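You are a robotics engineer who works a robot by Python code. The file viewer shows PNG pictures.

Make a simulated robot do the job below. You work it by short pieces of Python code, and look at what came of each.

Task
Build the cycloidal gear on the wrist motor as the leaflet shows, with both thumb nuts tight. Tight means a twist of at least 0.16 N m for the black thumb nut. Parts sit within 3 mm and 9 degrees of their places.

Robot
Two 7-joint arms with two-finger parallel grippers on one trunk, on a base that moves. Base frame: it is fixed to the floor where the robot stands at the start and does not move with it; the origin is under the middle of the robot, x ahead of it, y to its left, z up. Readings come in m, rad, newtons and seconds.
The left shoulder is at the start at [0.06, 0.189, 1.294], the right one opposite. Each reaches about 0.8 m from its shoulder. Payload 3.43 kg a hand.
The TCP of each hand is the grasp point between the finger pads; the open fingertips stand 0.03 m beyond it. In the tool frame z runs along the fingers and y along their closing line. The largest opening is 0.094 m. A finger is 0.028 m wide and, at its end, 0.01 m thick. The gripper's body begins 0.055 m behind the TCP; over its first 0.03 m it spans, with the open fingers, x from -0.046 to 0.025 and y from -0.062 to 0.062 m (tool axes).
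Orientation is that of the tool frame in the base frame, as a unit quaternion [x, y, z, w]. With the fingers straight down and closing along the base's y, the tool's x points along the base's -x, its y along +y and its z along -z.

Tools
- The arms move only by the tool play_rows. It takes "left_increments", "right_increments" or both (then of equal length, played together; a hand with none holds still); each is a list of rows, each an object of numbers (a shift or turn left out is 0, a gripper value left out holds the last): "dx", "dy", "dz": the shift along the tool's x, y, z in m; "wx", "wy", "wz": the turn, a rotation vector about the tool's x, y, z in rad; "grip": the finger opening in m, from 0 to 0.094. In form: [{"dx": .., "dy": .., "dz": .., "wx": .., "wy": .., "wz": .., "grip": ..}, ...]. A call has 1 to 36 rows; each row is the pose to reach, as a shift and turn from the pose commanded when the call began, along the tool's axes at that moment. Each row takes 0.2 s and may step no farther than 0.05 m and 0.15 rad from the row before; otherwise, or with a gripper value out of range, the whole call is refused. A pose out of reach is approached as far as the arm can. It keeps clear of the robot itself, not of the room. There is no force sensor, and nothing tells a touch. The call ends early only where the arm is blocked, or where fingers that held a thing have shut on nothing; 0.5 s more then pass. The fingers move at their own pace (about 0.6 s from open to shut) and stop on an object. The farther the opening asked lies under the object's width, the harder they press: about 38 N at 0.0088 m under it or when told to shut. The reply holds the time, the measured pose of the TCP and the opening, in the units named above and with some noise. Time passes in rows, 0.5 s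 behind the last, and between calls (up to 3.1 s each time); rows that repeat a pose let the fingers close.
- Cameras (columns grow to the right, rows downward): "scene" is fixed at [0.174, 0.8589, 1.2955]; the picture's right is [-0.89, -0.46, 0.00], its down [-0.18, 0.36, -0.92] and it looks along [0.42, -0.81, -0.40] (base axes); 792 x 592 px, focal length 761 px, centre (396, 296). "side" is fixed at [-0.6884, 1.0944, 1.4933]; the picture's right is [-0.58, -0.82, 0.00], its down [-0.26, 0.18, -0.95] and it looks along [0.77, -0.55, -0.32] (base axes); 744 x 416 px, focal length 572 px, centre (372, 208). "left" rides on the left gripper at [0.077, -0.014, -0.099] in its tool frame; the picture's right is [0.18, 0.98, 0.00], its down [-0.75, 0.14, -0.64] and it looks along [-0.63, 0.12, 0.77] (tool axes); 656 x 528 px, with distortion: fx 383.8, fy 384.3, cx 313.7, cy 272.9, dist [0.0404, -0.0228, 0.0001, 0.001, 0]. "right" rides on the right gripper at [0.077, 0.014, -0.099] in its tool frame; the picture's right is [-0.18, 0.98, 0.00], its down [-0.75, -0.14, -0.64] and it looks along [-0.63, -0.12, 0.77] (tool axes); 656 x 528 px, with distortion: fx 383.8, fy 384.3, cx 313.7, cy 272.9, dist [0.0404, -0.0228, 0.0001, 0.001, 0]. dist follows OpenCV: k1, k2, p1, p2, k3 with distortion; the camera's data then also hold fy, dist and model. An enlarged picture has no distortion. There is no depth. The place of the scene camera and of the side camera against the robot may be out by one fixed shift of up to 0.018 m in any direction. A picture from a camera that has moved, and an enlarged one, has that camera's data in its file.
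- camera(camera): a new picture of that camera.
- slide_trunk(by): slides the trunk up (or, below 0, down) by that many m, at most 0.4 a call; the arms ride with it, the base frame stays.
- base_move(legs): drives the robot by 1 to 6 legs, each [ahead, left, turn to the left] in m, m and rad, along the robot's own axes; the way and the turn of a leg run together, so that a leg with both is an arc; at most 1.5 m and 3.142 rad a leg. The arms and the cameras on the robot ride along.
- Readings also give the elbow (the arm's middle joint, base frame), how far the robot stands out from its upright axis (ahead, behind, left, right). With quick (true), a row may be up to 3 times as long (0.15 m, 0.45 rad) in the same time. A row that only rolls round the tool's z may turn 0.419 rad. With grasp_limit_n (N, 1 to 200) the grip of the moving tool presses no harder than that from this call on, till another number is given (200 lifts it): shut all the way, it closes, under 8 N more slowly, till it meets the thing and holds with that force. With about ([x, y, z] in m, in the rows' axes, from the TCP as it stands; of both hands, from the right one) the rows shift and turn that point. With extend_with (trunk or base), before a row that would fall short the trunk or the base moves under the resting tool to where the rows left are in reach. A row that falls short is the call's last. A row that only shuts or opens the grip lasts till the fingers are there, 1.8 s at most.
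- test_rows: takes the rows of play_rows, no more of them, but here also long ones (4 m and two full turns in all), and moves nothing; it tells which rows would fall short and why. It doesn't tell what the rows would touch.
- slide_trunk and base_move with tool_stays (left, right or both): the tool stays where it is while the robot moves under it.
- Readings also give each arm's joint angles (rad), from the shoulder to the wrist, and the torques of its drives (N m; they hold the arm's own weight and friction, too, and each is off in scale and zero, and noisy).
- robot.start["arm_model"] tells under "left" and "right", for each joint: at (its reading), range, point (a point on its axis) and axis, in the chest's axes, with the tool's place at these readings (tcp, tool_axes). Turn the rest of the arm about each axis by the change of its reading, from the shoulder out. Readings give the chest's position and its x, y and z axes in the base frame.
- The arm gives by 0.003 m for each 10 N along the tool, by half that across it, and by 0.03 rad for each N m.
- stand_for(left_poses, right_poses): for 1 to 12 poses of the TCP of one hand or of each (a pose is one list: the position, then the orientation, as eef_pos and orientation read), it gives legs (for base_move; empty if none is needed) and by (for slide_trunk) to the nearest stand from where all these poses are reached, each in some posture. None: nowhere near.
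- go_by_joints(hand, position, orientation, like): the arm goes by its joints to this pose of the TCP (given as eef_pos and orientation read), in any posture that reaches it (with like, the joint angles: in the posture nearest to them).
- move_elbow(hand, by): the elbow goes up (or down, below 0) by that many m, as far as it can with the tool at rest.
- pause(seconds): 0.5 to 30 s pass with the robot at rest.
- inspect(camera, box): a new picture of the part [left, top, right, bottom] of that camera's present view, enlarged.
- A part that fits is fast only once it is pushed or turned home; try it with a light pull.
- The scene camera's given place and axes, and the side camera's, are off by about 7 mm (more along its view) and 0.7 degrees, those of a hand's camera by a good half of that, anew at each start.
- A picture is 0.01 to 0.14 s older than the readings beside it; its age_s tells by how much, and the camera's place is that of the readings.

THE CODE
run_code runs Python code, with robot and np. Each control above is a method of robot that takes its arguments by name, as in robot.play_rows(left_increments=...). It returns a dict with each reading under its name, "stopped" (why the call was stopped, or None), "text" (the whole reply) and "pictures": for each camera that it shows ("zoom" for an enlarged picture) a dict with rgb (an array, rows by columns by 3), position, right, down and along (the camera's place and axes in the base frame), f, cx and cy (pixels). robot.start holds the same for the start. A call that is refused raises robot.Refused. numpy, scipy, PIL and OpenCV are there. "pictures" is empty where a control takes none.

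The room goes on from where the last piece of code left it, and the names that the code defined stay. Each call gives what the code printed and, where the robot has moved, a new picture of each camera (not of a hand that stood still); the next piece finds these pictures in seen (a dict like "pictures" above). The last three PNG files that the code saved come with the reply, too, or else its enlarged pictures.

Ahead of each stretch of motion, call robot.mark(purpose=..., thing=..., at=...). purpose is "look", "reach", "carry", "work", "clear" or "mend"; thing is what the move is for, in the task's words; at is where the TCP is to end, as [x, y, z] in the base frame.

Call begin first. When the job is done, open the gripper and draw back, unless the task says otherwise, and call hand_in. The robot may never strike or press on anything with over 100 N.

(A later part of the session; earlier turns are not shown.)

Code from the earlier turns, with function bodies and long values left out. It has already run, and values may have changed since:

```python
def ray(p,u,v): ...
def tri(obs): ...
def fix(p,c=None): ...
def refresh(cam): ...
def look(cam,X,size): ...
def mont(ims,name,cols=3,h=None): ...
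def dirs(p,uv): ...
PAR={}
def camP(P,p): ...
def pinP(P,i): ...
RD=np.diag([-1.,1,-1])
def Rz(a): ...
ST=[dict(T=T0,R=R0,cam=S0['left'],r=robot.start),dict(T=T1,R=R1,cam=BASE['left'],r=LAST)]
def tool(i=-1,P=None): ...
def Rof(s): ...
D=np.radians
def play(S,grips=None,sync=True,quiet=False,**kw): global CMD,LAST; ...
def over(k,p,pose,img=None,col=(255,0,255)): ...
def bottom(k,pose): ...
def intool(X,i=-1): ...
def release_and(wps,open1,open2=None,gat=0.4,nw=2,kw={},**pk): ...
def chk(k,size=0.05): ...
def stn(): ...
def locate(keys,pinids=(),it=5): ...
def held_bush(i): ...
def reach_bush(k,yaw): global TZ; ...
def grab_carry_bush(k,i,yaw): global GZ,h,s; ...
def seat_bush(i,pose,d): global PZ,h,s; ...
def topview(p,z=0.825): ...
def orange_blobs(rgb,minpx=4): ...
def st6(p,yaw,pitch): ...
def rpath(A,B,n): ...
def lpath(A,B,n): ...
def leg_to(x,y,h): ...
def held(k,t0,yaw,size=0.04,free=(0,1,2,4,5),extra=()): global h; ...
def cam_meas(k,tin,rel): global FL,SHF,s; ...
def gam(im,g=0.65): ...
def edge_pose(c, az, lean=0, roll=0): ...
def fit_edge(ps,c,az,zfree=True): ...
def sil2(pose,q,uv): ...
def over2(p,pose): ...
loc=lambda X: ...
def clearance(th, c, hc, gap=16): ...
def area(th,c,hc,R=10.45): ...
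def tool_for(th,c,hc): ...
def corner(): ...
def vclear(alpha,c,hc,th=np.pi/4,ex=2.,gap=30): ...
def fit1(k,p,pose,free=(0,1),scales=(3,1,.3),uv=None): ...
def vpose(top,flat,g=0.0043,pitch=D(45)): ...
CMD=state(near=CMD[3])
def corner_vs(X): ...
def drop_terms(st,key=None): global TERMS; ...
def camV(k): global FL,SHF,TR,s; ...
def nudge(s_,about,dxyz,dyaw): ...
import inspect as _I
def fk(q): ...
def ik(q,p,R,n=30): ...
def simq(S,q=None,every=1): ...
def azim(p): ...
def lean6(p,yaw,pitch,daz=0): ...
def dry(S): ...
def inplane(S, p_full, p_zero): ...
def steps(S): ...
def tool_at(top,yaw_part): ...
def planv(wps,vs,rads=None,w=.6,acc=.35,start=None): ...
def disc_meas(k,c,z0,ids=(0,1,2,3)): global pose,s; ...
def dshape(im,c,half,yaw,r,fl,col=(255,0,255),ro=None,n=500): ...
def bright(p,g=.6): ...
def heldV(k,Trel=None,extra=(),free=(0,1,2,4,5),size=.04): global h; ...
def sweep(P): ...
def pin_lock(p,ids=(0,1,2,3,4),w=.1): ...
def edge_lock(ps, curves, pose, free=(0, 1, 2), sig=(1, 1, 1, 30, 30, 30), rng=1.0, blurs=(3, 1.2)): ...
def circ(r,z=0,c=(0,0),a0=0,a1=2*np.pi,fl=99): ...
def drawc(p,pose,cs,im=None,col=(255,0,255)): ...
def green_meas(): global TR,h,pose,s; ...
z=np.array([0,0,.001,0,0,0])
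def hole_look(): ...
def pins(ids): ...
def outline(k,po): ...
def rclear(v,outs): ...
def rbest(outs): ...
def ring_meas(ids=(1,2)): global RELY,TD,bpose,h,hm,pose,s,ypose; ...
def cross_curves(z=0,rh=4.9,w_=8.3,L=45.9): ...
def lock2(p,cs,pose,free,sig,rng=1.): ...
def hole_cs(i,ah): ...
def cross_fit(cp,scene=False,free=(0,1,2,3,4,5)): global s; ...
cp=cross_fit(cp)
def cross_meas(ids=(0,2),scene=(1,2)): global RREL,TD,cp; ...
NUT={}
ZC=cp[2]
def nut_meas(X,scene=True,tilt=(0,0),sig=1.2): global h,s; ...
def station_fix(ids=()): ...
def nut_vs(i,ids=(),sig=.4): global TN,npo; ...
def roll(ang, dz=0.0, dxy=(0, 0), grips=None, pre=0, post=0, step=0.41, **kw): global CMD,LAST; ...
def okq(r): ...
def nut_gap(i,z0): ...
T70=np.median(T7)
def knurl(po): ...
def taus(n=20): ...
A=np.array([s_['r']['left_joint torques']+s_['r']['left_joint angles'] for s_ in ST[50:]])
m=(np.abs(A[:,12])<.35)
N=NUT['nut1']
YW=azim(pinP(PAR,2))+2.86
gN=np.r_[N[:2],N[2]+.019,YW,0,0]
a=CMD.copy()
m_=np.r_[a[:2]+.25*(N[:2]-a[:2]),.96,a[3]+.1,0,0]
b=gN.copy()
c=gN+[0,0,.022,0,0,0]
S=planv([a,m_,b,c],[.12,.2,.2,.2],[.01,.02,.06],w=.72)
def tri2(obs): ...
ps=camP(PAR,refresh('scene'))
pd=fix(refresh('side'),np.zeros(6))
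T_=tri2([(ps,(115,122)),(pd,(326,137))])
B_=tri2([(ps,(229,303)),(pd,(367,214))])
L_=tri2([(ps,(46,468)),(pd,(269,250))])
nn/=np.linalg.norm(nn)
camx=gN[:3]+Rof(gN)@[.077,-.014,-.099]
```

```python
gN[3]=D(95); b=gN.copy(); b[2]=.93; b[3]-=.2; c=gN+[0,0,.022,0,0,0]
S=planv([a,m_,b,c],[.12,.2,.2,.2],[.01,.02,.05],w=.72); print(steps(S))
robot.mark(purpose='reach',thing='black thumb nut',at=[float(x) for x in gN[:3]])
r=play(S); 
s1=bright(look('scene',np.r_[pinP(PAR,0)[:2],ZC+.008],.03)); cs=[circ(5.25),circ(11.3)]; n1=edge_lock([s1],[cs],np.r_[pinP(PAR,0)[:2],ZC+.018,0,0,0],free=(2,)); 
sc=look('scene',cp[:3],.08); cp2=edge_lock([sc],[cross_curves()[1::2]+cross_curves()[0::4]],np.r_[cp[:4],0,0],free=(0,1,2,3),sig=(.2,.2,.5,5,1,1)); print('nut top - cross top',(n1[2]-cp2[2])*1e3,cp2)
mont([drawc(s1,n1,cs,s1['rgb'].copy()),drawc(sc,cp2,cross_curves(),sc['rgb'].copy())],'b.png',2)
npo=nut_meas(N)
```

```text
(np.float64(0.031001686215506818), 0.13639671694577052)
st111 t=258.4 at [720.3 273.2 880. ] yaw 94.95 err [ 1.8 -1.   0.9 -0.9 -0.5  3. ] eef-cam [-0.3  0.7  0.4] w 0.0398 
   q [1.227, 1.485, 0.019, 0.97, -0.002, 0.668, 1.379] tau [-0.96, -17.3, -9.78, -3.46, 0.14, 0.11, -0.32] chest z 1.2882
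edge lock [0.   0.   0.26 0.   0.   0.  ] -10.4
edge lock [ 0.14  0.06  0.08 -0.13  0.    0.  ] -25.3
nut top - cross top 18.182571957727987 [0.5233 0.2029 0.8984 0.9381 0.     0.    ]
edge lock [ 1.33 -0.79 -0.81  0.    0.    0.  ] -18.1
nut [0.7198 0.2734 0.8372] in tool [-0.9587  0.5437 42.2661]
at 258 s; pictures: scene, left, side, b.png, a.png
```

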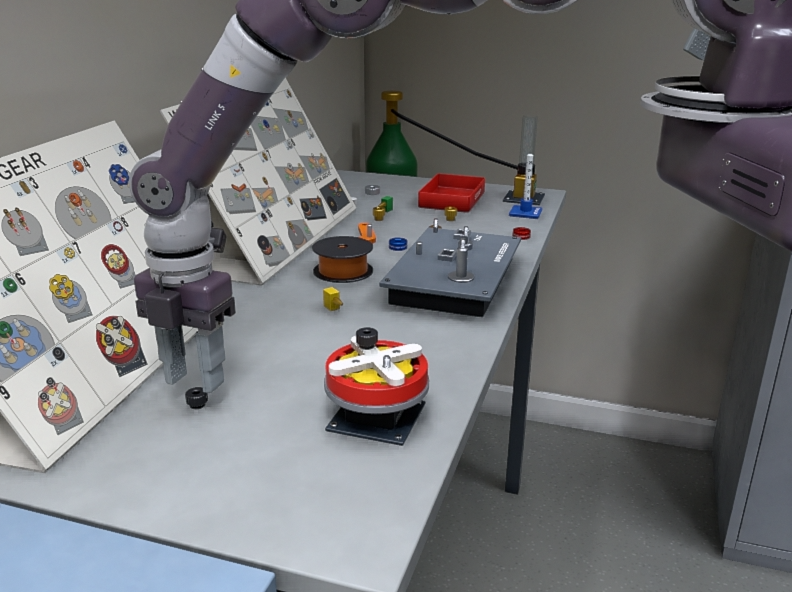

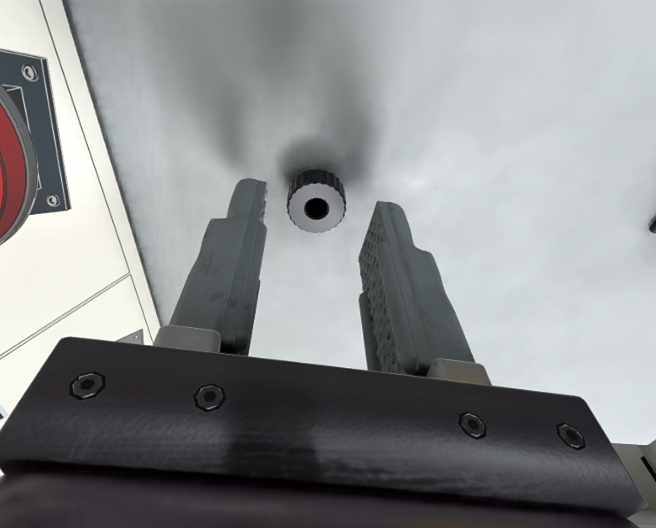

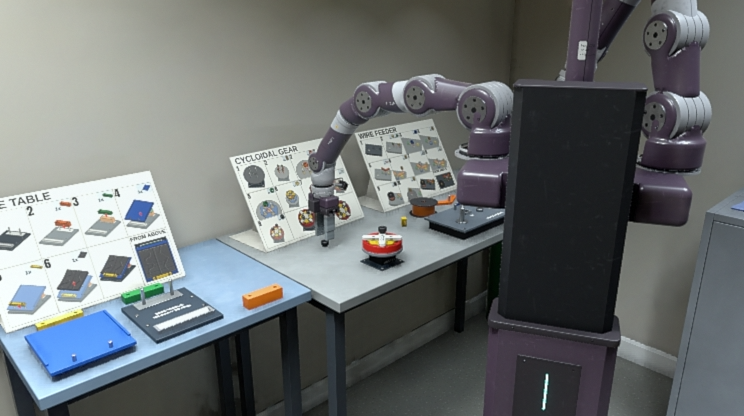

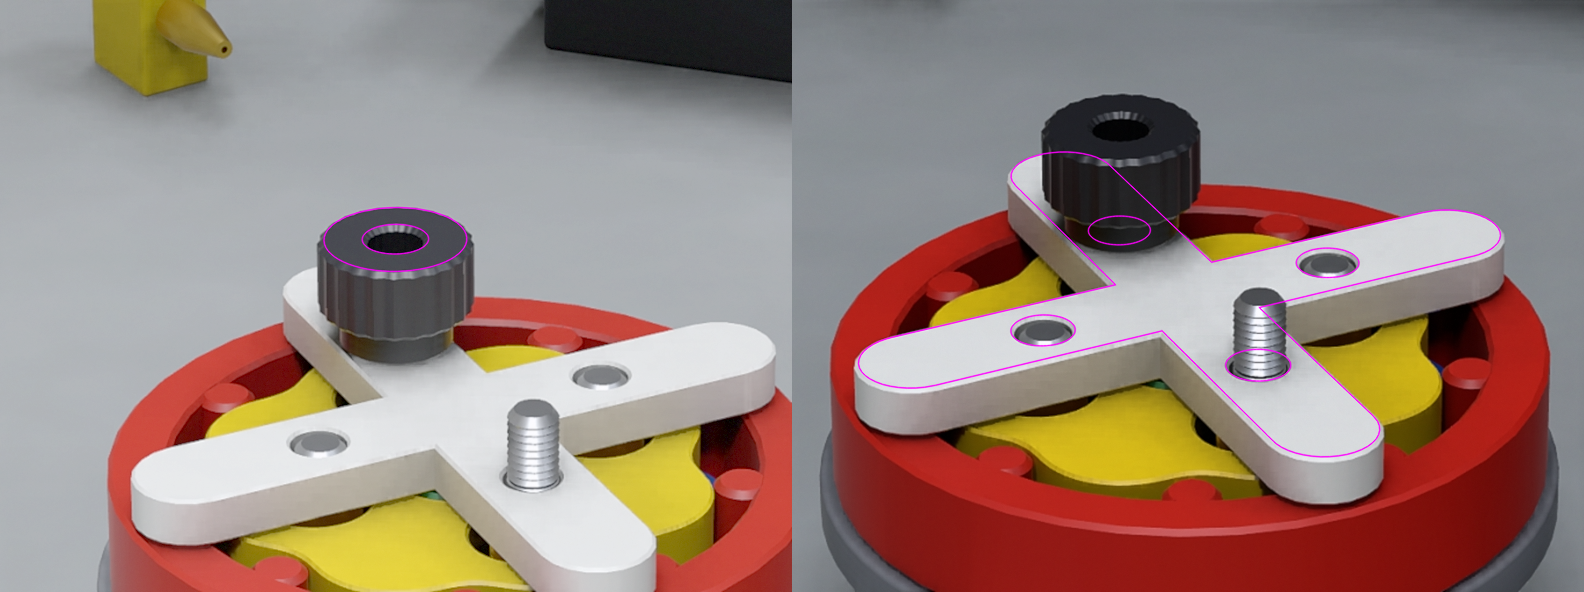

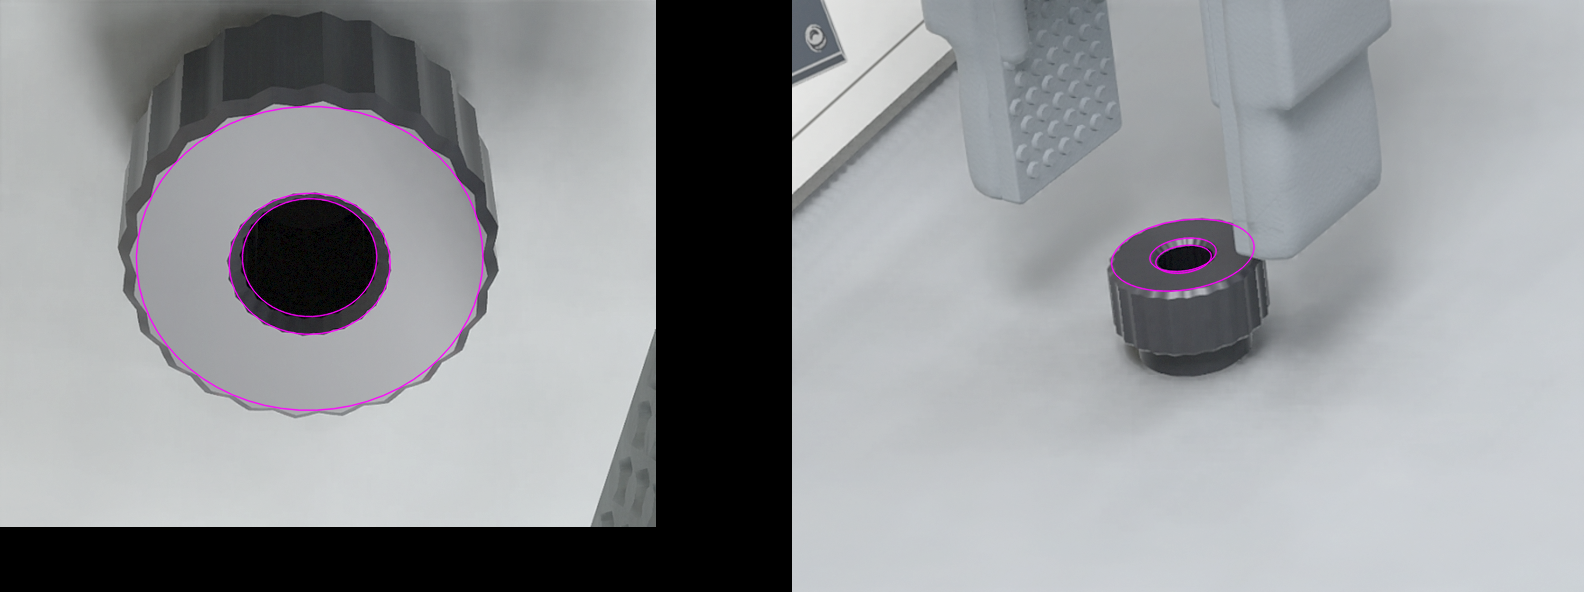

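```python
p_,R_=tool(-1,PAR); g=CMD.copy(); g[:3]+=R_@np.array([-.0004,.0002,0]); g[2]-=.0224; g[4:]=0
S=list(planv([g],[.1]))+[g]; r=play(S,{len(S)-1:0.0})
npo=nut_meas(npo,scene=False,sig=.8); p_,R_=tool(-1,PAR); TN=R_.T@(npo[:3]-p_)
assert .022<r['left_gripper_width']<.026
SP=pinP(PAR,2); YW=azim(SP)+2.88; pre=np.r_[SP+[0,0,.018+.003]-Rz(YW)@RD@TN,YW,0,0]
robot.mark(purpose='carry',thing='black thumb nut',at=[float(x) for x in pre[:3]-[0,0,.0095]])
a=CMD.copy(); a[2]=.9; a2=np.r_[.65,.256,.97,a[3]+.45,0,0]; b=pre.copy(); b[2]=.97
S=planv([a,a2,b,pre],[.15,.2,.2,.05],[.03,.04,.012],w=.7); print(steps(S)); dry(list(S)+[pre-10*z])
```

```text
st112 t=259.8 at [718.8 274.1 858. ] yaw 94.88 err [ 0.1 -0.2  1.1 -1.9  4.2 -2.8] eef-cam [0.1 1.  0. ] w 0.0237 
   q [1.229, 1.553, 0.014, 0.911, -0.005, 0.656, 1.377] tau [-0.75, -17.4, -9.6, -3.32, 0.13, 0.09, -0.27] chest z 1.2882
edge lock [-1.08 -0.64  0.52  0.    0.    0.  ] -7.7
nut [0.7187 0.2728 0.8378] in tool [ 0.4717  0.0301 20.1752]
(np.float64(0.030817212542632713), 0.1328241586864003)
every row is in reach
at 260 s; pictures: scene, left, side, a.png
```

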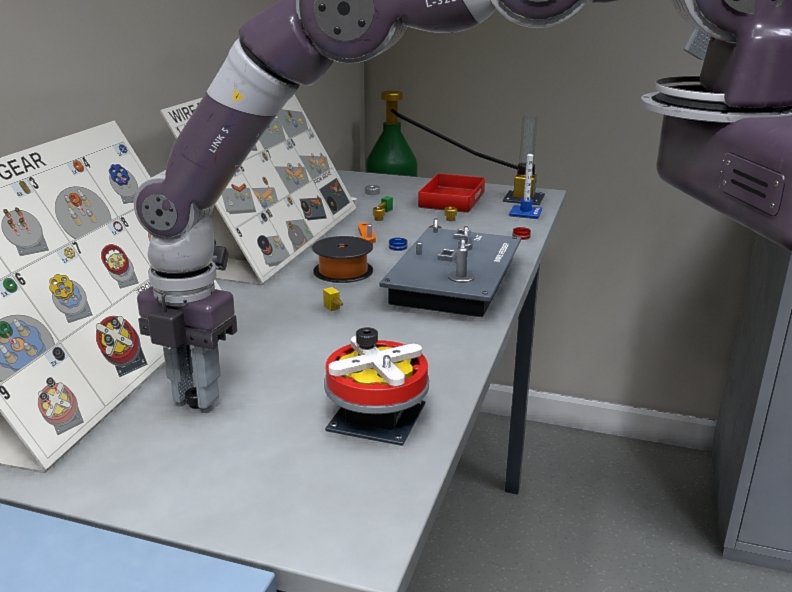

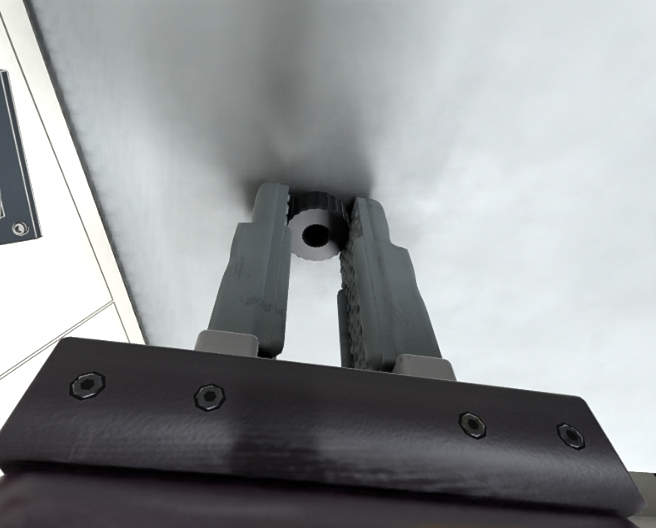

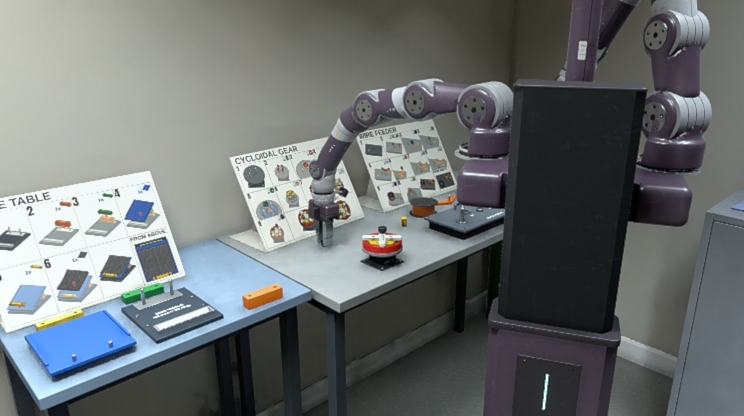

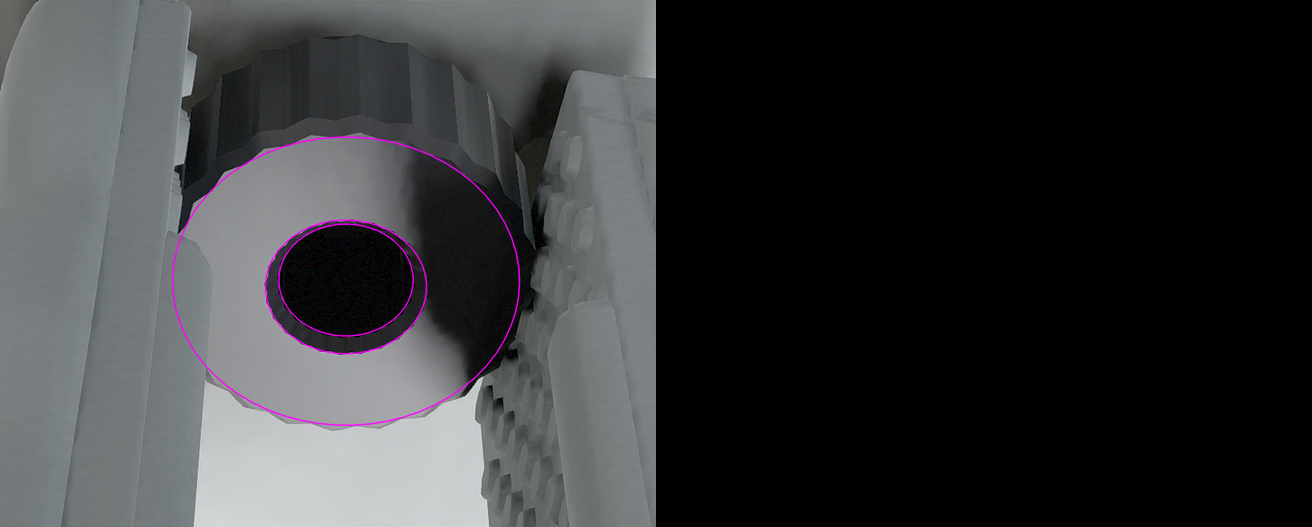

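```python
r=play(S); TN0=TN.copy(); d=nut_vs(2,(1,3),sig=.25)
```

```text
st113 t=263.4 at [502.8 216.2 951.1] yaw 182.16 err [-0.2 -0.8  0.   1.2 -2.   1.1] eef-cam [-0.2  0.3 -0.7] w 0.0237 
   q [1.248, 0.604, 0.693, 1.838, 0.108, 0.007, 2.768] tau [-0.83, -11.46, -6.56, -0.58, 0.11, -0.07, -0.28] chest z 1.2859
fit ring [(980, 2152)]
ring seen [ 0.28 -0.81  1.16 -0.13  0.    0.  ]
pin 1 [5.91 0.   0.06 3.  ]
pin 3 [ 8.07  0.06 -0.04  3.  ]
edge lock [0.06 0.02 0.02 0.   0.   0.  ] -6.5
nut [0.5033 0.2165 0.9306] in tool [ 0.5352  0.0147 20.1562]
stud - nut bottom [ 0.2037  0.3961 -2.6794] gap to cross 14.295242117240647 tool-CMD [-0.2115 -0.186  -0.3421]
at 263 s; pictures: scene, left, side, a.png
```

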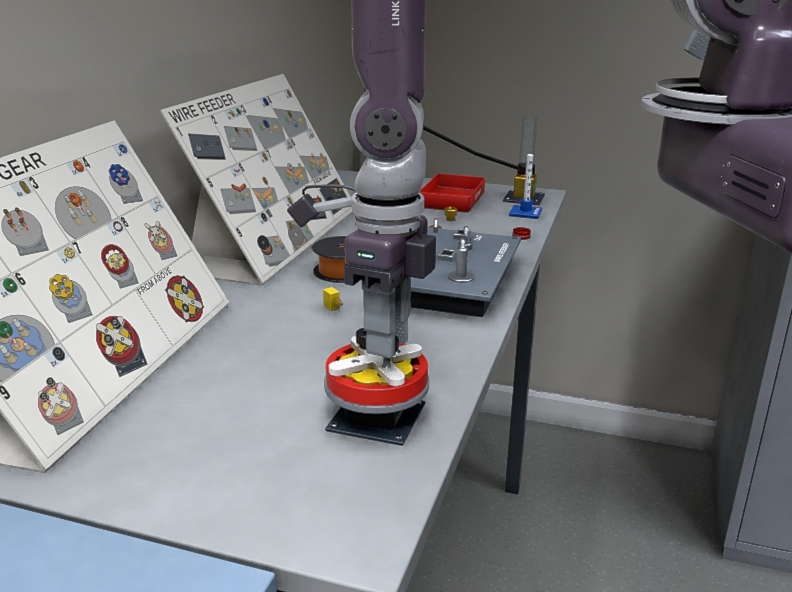

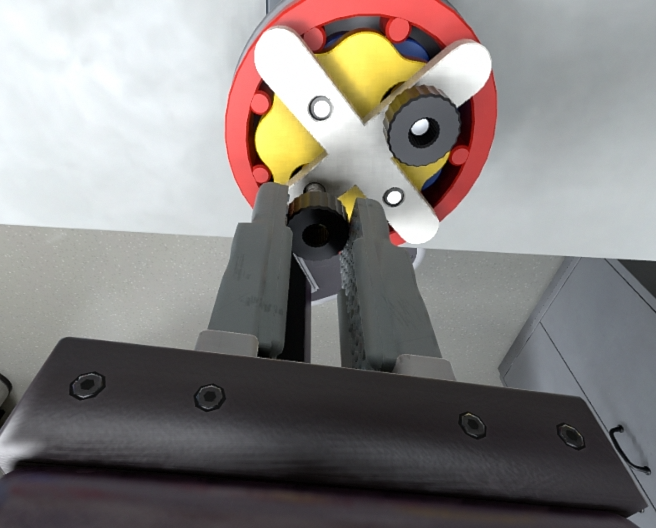

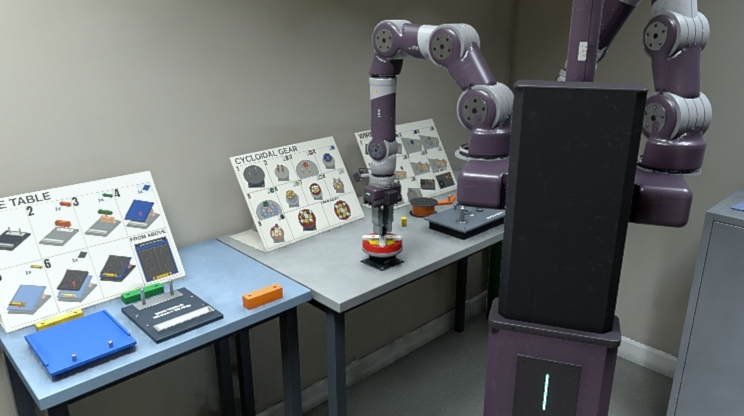

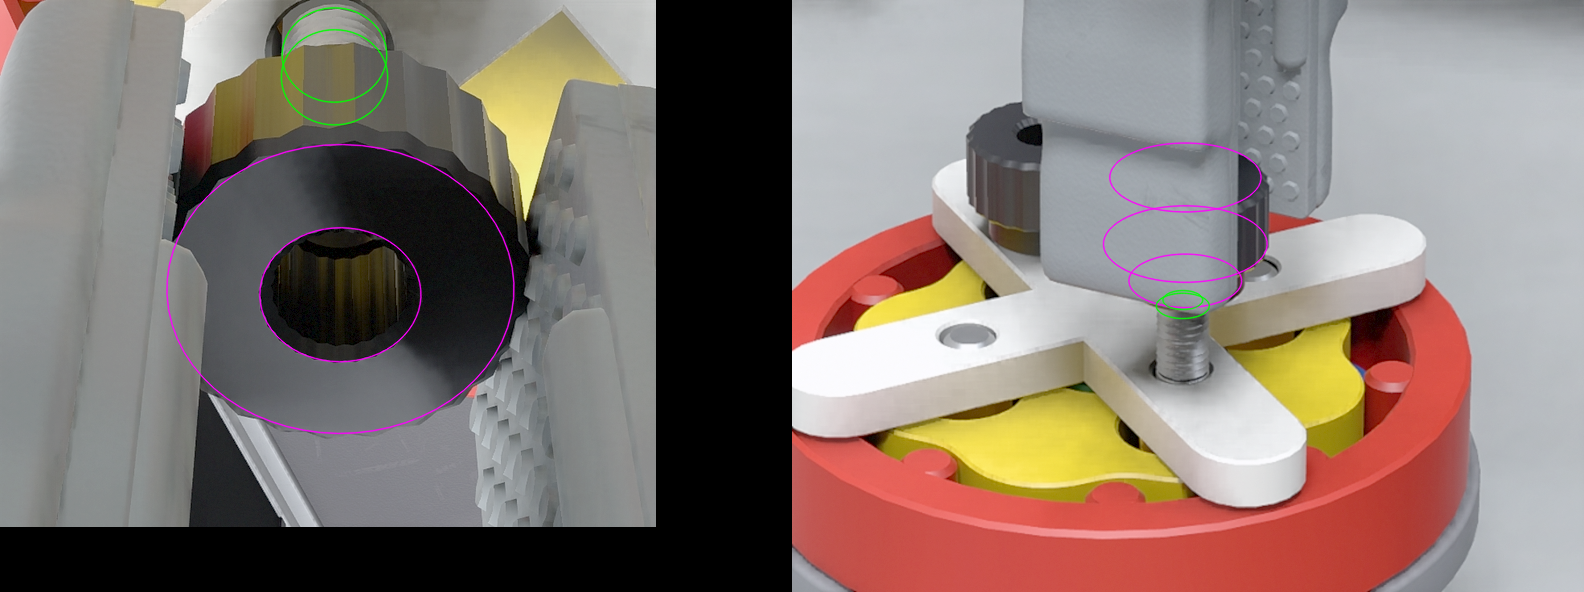

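```python
c0=CMD.copy(); o=np.array([.0001,.0002,0,0,0,0]); r=play([c0+o-.8*z,c0+o-2.2*z,c0+o-3.9*z,c0+o-5.6*z],sync=False); d=nut_vs(2,(1,3),sig=.25)
if d[2]>.0018 and np.linalg.norm(d[:2])<.0008:
    c0=CMD.copy(); o=np.r_[.4*d[:2],0,0,0,0]; L=(.0065-d[2])*1e3+1.0; r=play([c0+o-.3*L*z,c0+o-.7*L*z,c0+o-L*z],sync=False); d=nut_vs(2,(1,3),sig=.25)
print(r["left joints allow a turn about the tool's z of"])
```

```text
st114 t=264.6 at [502.8 217.9 945.5] yaw 182.03 err [-0.3  1.   0.  -1.2  0.5  1.7] eef-cam [-0.5  0.   0.3] w 0.0237 
   q [1.25, 0.618, 0.702, 1.82, 0.108, 0.002, 2.765] tau [-0.43, -11.94, -7.35, -0.94, 0.1, -0.17, -0.3] chest z 1.2858
fit ring [(976, 2644)]
ring seen [ 0.16  0.35 -0.54 -0.33  0.    0.  ]
pin 1 [5.86 0.08 0.02 3.  ]
pin 3 [ 8.23  0.06 -0.02  3.  ]
edge lock [ 0.02 -0.02  0.05  0.    0.    0.  ] -6.6
nut [0.5037 0.2175 0.9257] in tool [ 0.5521  0.0372 20.1047]
stud - nut bottom [-0.096  -0.5993  2.2933] gap to cross 9.322513150392563 tool-CMD [0.0423 0.6068 0.2347]
st115 t=265.6 at [502.9 216.6 941.9] yaw 182.07 err [-0.1 -0.1  1.6 -0.7 -1.7  1. ] eef-cam [-0.5  0.4 -0.8] w 0.0237 
   q [1.248, 0.602, 0.756, 1.772, 0.086, 0.012, 2.789] tau [-0.41, -10.01, -6.59, -0.66, 0.03, -0.24, -0.23] chest z 1.287
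fit ring [(999, 2713)]
ring seen [ 0.43 -0.85  0.7  -0.43  0.    0.  ]
pin 1 [ 5.72 -0.04  0.06  3.  ]
pin 3 [ 8.26  0.04 -0.02  3.  ]
edge lock [0.16 0.04 0.   0.   0.   0.  ] -6.7
nut [0.5037 0.2169 0.9219] in tool [ 0.7102  0.0069 20.1025]
stud - nut bottom [-0.1751  0.0004  6.0107] gap to cross 5.605167040916181 tool-CMD [-0.0344  0.2525  1.7215]
[6.283, -2.967]
at 266 s; pictures: scene, left, side, a.png
```

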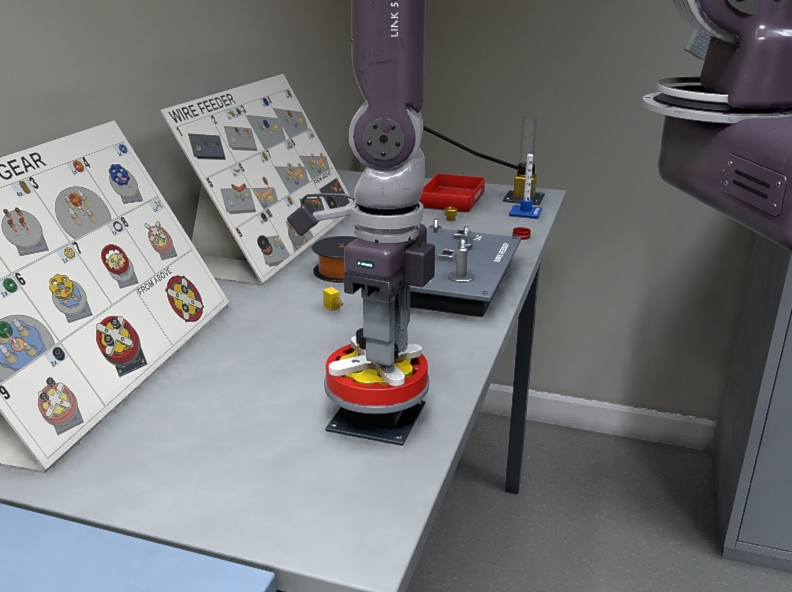

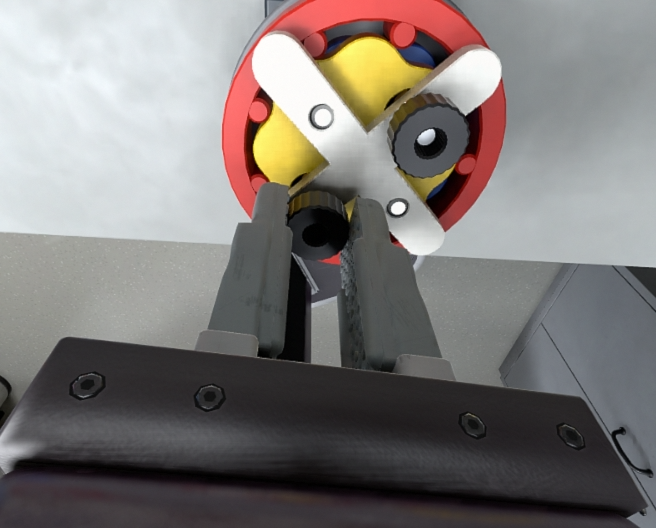

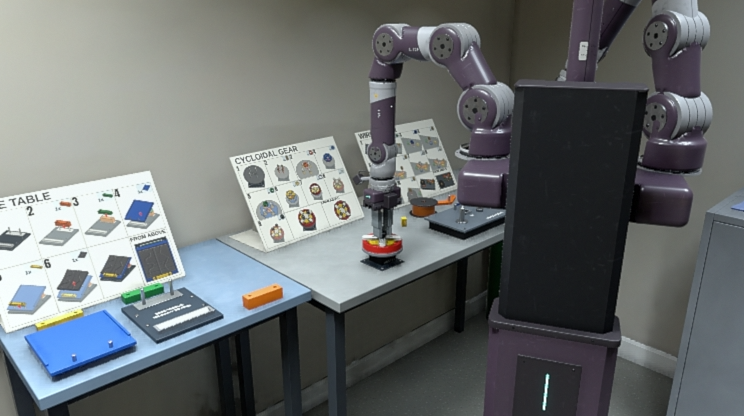

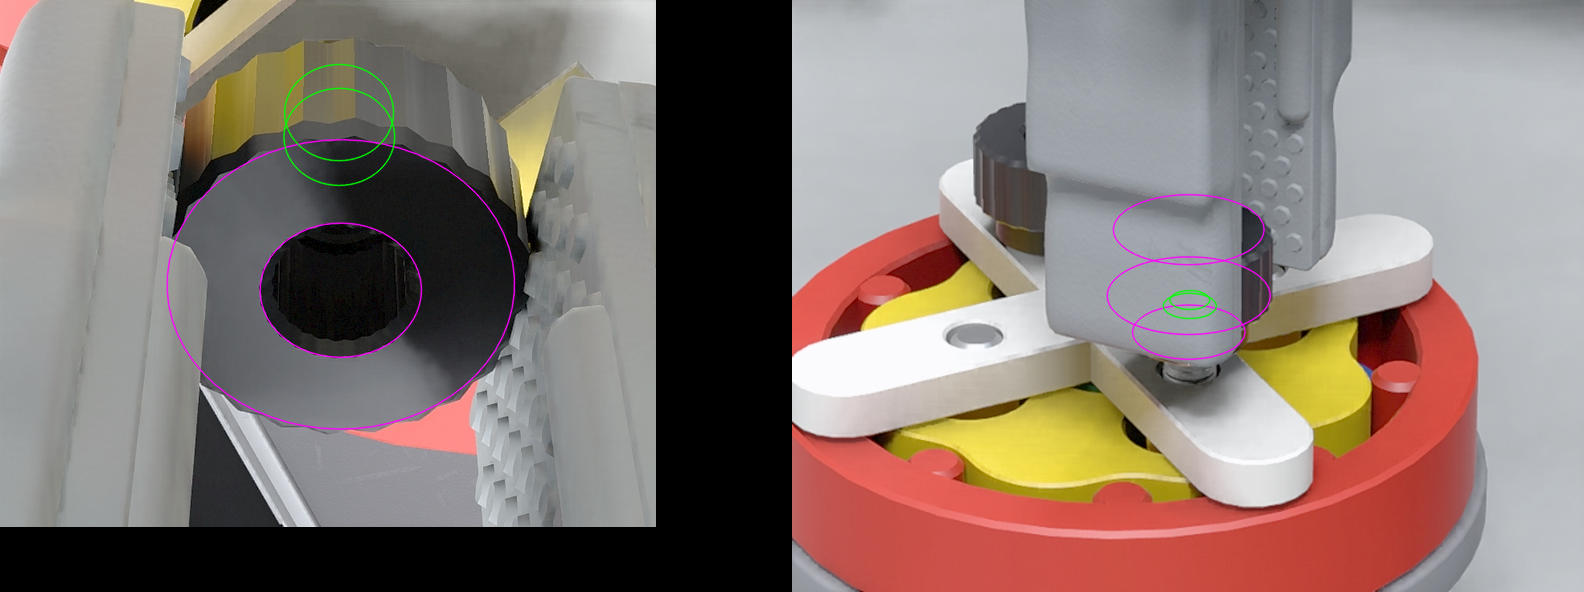

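```python
def can(ang): return 'every row is in reach' in robot.test_rows(left_increments=[dict(dz=float(.00018*max(a_,0)),wz=float(a_)) for a_ in np.linspace(0,ang,18)[1:]])['text']
robot.mark(purpose='work',thing='black thumb nut',at=[float(x) for x in CMD[:3]-[0,0,.004]])
a_=6.5 if can(6.6) else 5.78; print(a_)
r=roll(a_,.0009); TOT=a_; print(r["left joints allow a turn about the tool's z of"]); d=nut_vs(2,(1,3),sig=.25)
```

```text
6.5
st116 t=269.6 at [502.9 216.8 940.7] yaw -190.57 err [-0.2  0.1  1.3 -4.4 -2.1 -1.2] eef-cam [-0.7  0.2 -0.8] w 0.0237 
   q [1.251, 0.607, 0.768, 1.761, -2.58, -0.007, -1.052] tau [0.13, -11.38, -7.34, -1.13, -0.01, 0.55, -0.33] chest z 1.2895
[2.094, -6.283]
fit ring [(1021, 2183)]
ring seen [ 0.44 -0.57  0.89 -0.25  0.    0.  ]
pin 1 [ 6.56  0.08 -0.02  3.  ]
pin 3 [ 8.05  0.04 -0.02  3.  ]
edge lock [-0.09  0.    0.08  0.    0.    0.  ] -5.1
nut [0.5037 0.2169 0.9207] in tool [ 0.6193  0.0191 20.0226]
stud - nut bottom [-0.2164  0.0361  7.2722] gap to cross 4.3436408098683765 tool-CMD [0.0494 0.4054 1.2786]
at 270 s; pictures: scene, left, side, a.png
```

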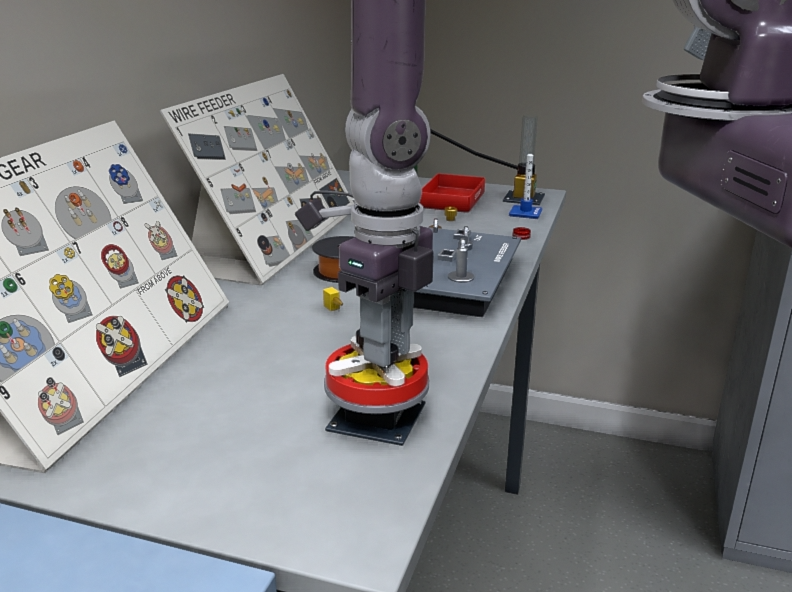

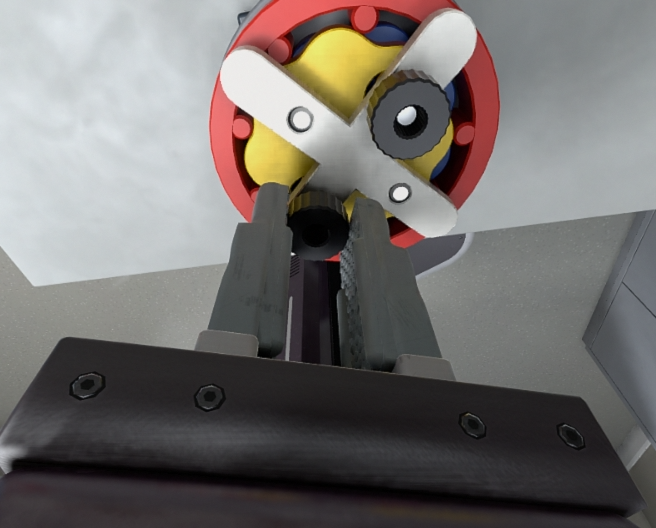

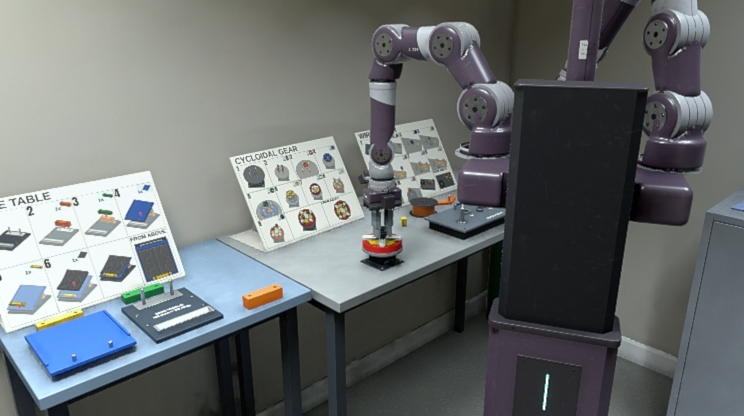

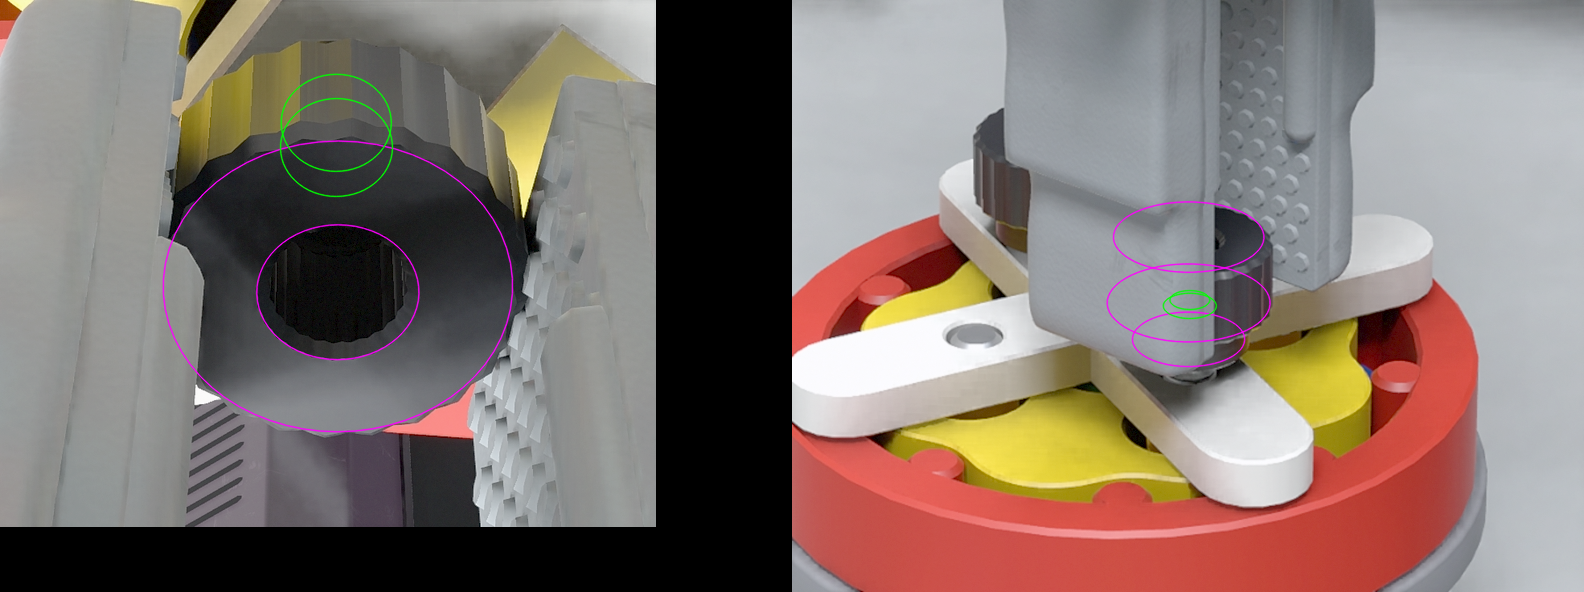

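```python
for k_ in range(2):
    assert can(-6.5)
    r=roll(-6.5,-.0003 if k_==0 else 0,dxy=(.0002,.0001) if k_==0 else (0,0),grips={0:.033},pre=1)
    assert can(6.55)
    r=roll(6.5,.0013,grips={0:0.},pre=1); TOT+=6.5; TN=np.array([0,0,.0192]); d=nut_vs(2,(1,3),sig=.4); po=nut_gap(2,npo[2])
    print('total',TOT,'twist',r['left_joint torques'][6]-T70,r['left_joint torques'][4]-.105,r["left joints allow a turn about the tool's z of"])
    assert abs(r['left_joint torques'][6]-T70)<.17
```

```text
st117 t=273.7 at [503.8 217.4 940. ] yaw 182.56 err [ 0.5  0.6  0.3  7.9  1.5 -8.2] eef-cam [-0.5  0.  -0. ] w 0.0327 
   q [1.25, 0.59, 0.798, 1.742, 0.354, 0.005, 2.529] tau [-1.17, -11.08, -7.12, -0.19, 0.06, -0.05, -0.28] chest z 1.2893
st118 t=278.0 at [503.5 216.3 938.3] yaw -190.66 err [ 0.2 -0.5 -0.1 -5.9 -0.9 -0.2] eef-cam [-1.1  0.5 -0.3] w 0.0232 
   q [1.248, 0.621, 0.771, 1.747, -2.403, -0.002, -1.227] tau [-0.49, -11.32, -7.3, -0.25, -0.01, 0.42, -0.34] chest z 1.2913
fit ring [(1007, 2208)]
ring seen [ 0.29 -1.09  0.35  0.31  0.    0.  ]
pin 1 [ 6.56  0.14 -0.04  3.  ]
pin 3 [7.95 0.   0.04 3.  ]
edge lock [-0.47  0.09  0.27  0.    0.    0.  ] -4.9
nut [0.5038 0.2169 0.9194] in tool [-0.4811  0.0017 18.9249]
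stud - nut bottom [-0.2726 -0.0389  8.5525] gap to cross 3.063375063213636 tool-CMD [ 0.9763  0.0586 -0.0981]
edge lock [-0.06  0.03 -0.39  0.    0.    0.  ] -9.4
gap 2.6722027290900785
total 13.0 twist -0.07 -0.11499999999999999 [2.094, -6.283]
st119 t=282.4 at [505.6 217.3 938.8] yaw 182.57 err [ 2.4  0.5  0.4  8.1 -1.8 -2.3] eef-cam [-0.1 -0.  -0.5] w 0.0331 
   q [1.25, 0.618, 0.784, 1.735, 0.394, 0.005, 2.489] tau [-0.92, -11.3, -7.06, -0.1, 0.0, -0.09, -0.33] chest z 1.2928
st120 t=286.6 at [504.4 217.8 937.7] yaw -190.63 err [ 1.1  1.   0.6 -5.5  0.5  0.1] eef-cam [-0.6  0.6  0.1] w 0.0239 
   q [1.246, 0.621, 0.789, 1.73, -2.283, 0.0, -1.342] tau [-0.8, -12.16, -7.05, -0.64, 0.12, -0.18, -0.27] chest z 1.2937
fit ring [(954, 2653)]
ring seen [0.32 0.11 0.32 0.07 0.   0.  ]
pin 1 [ 6.5   0.48 -0.32  3.  ]
pin 3 [ 7.96 -0.32  0.26  3.  ]
edge lock [-0.36  0.09  0.22  0.    0.    0.  ] -5.3
nut [0.5042 0.2172 0.9185] in tool [-0.3654 -0.0251 18.9802]
stud - nut bottom [-0.698  -0.2674  9.4216] gap to cross 2.194188225045024 tool-CMD [1.2329 0.2432 0.3881]
edge lock [-0.02  0.08 -0.73  0.    0.    0.  ] -9.2
gap 1.4607780118223168
total 19.5 twist 0.0 0.015 [2.094, -6.283]
at 287 s; pictures: scene, left, side, a.png, b.png
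```

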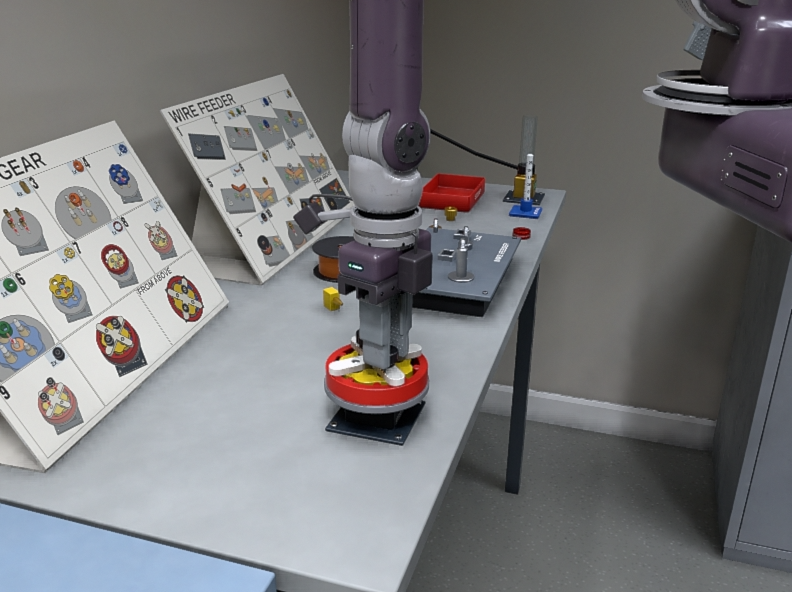

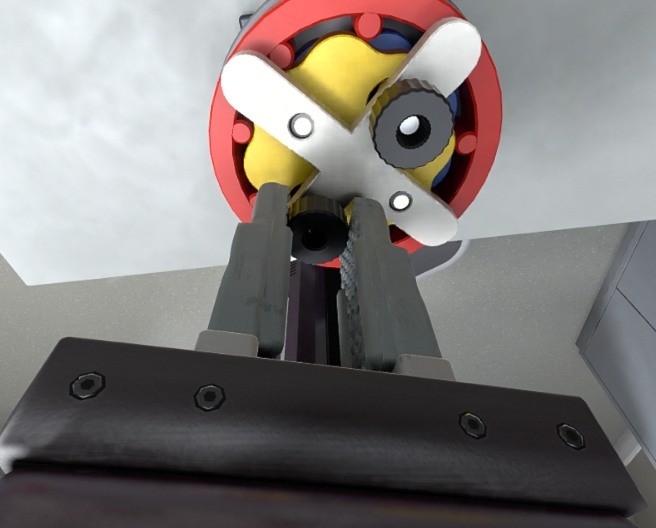

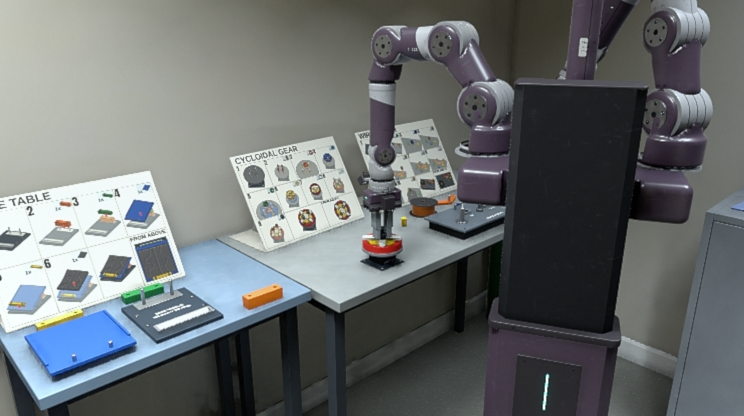

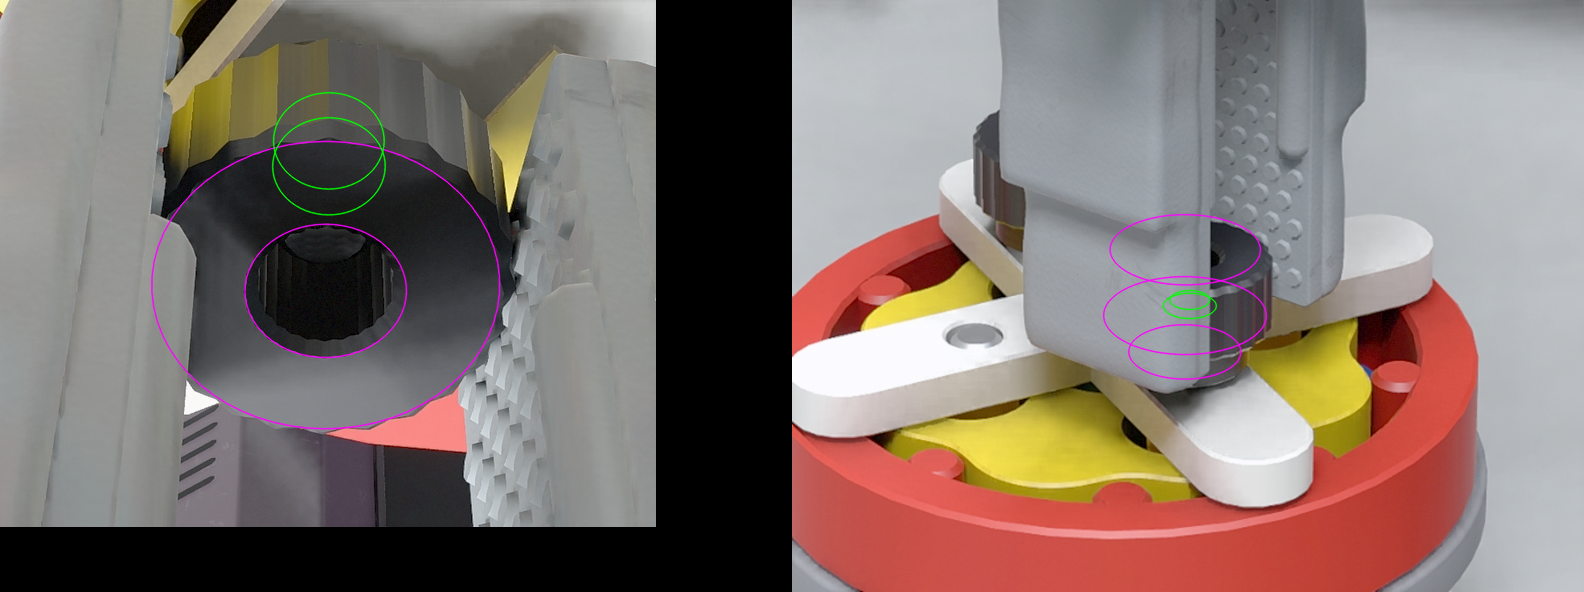

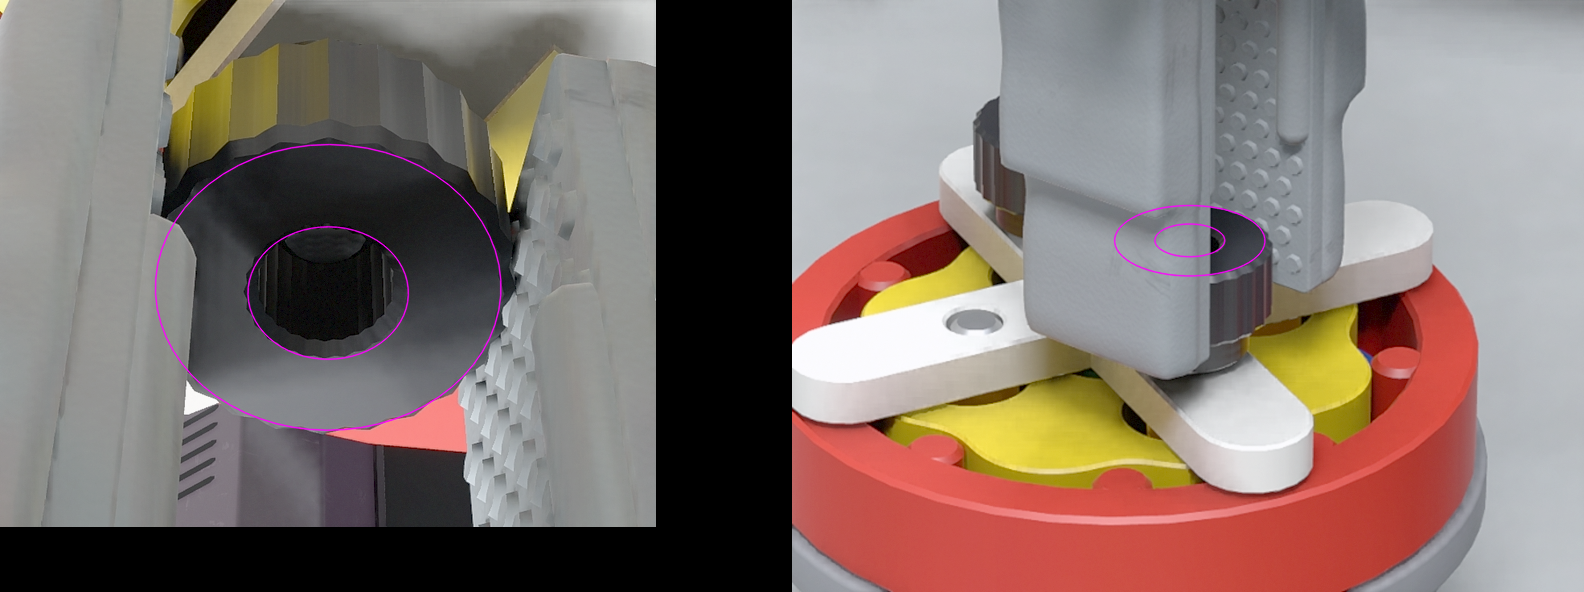

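```python
assert can(-6.5)
r=roll(-6.5,0,dxy=(-.0004,0),grips={0:.033},pre=1)
assert can(6.9)
def tw(r): t=r['left_joint torques']; return -(t[6]-T70),-(t[4]-.105)
r=roll(5.9,.0012,grips={0:0.},pre=1); TOT+=5.9; print('total',TOT,'twist',tw(r),r["left joints allow a turn about the tool's z of"])
hi=int(np.mean(tw(r))>.19); ks=[]
station_fix((1,3)); po=np.r_[pinP(PAR,2)[:2],ZC+.0183,0,0,0]; ks.append(knurl(po)[1])
for _ in range(3):
    r=roll(.4,.00003,step=.17); TOT+=.4; print('total',TOT,'twist',tw(r),r["left joints allow a turn about the tool's z of"])
    station_fix((1,3)); ks.append(knurl(po)[1]); hi+=int(np.mean(tw(r))>.19)
    if hi>=2: break
d=nut_vs(2,(1,3),sig=.4); po=nut_gap(2,npo[2]); mont(ks,'a.png',4)
```

```text
st121 t=291.2 at [503.1 217.4 937.9] yaw 182.34 err [ 0.3  0.6  0.8  4.1 -3.2 -2.5] eef-cam [-0.3  0.3 -0.5] w 0.0328 
   q [1.255, 0.583, 0.843, 1.698, 0.361, 0.014, 2.513] tau [-0.92, -11.55, -6.82, -0.1, 0.01, -0.09, -0.32] chest z 1.2927
st122 t=295.3 at [503.7 217.8 935.4] yaw -155.90 err [ 0.8  1.  -0.6  0.7 -4.1 -2.6] eef-cam [-1.6  0.1  0.2] w 0.0238 
   q [1.253, 0.606, 0.819, 1.709, -2.313, -0.007, -0.716] tau [-0.23, -10.87, -6.39, 0.24, -0.09, 0.45, -0.48] chest z 1.2932
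total 25.4 twist (np.float64(0.20999999999999996), 0.195) [2.793, -6.283]
fit ring [(1046, 2960)]
ring seen [ 1.09  0.13 -0.66 -0.17  0.    0.  ]
pin 1 [ 4.36  0.06 -0.18  3.  ]
pin 3 [1.76 1.54 0.06 2.9 ]
st123 t=296.4 at [503.7 215.6 935.3] yaw -178.58 err [ 0.8 -1.2 -0.6  4.9 -1.5 -7.4] eef-cam [-0.7  0.8 -0. ] w 0.0239 
   q [1.251, 0.588, 0.848, 1.693, -2.494, -0.007, -0.929] tau [0.11, -11.12, -6.81, -0.01, -0.28, 0.36, -0.64] chest z 1.2932
total 25.799999999999997 twist (np.float64(0.37), 0.385) [2.443, -6.283]
fit ring [(1004, 2823)]
ring seen [ 0.88 -2.34 -0.33 -0.94  0.    0.  ]
pin 1 [ 5.52  0.22 -0.16  3.  ]
pin 3 [ 8.08 -0.06  0.1   3.  ]
fit ring [(988, 2400)]
ring seen [-0.02  0.04  0.05 -0.29  0.    0.  ]
pin 1 [ 5.51  0.2  -0.18  3.  ]
pin 3 [ 8.26 -0.02  0.06  3.  ]
edge lock [ 0.36 -0.05 -0.04  0.    0.    0.  ] -6.2
nut [0.5035 0.2169 0.9168] in tool [-0.0056  0.0378 19.0224]
stud - nut bottom [-0.0965 -0.0313 11.1557] gap to cross 0.45974631707512703 tool-CMD [ 0.5257  0.1845 -0.0751]
edge lock [ 0.02  0.02 -0.09  0.    0.    0.  ] -9.4
gap 0.3723771620670613
at 296 s; pictures: scene, left, side, b.png, a.png
```

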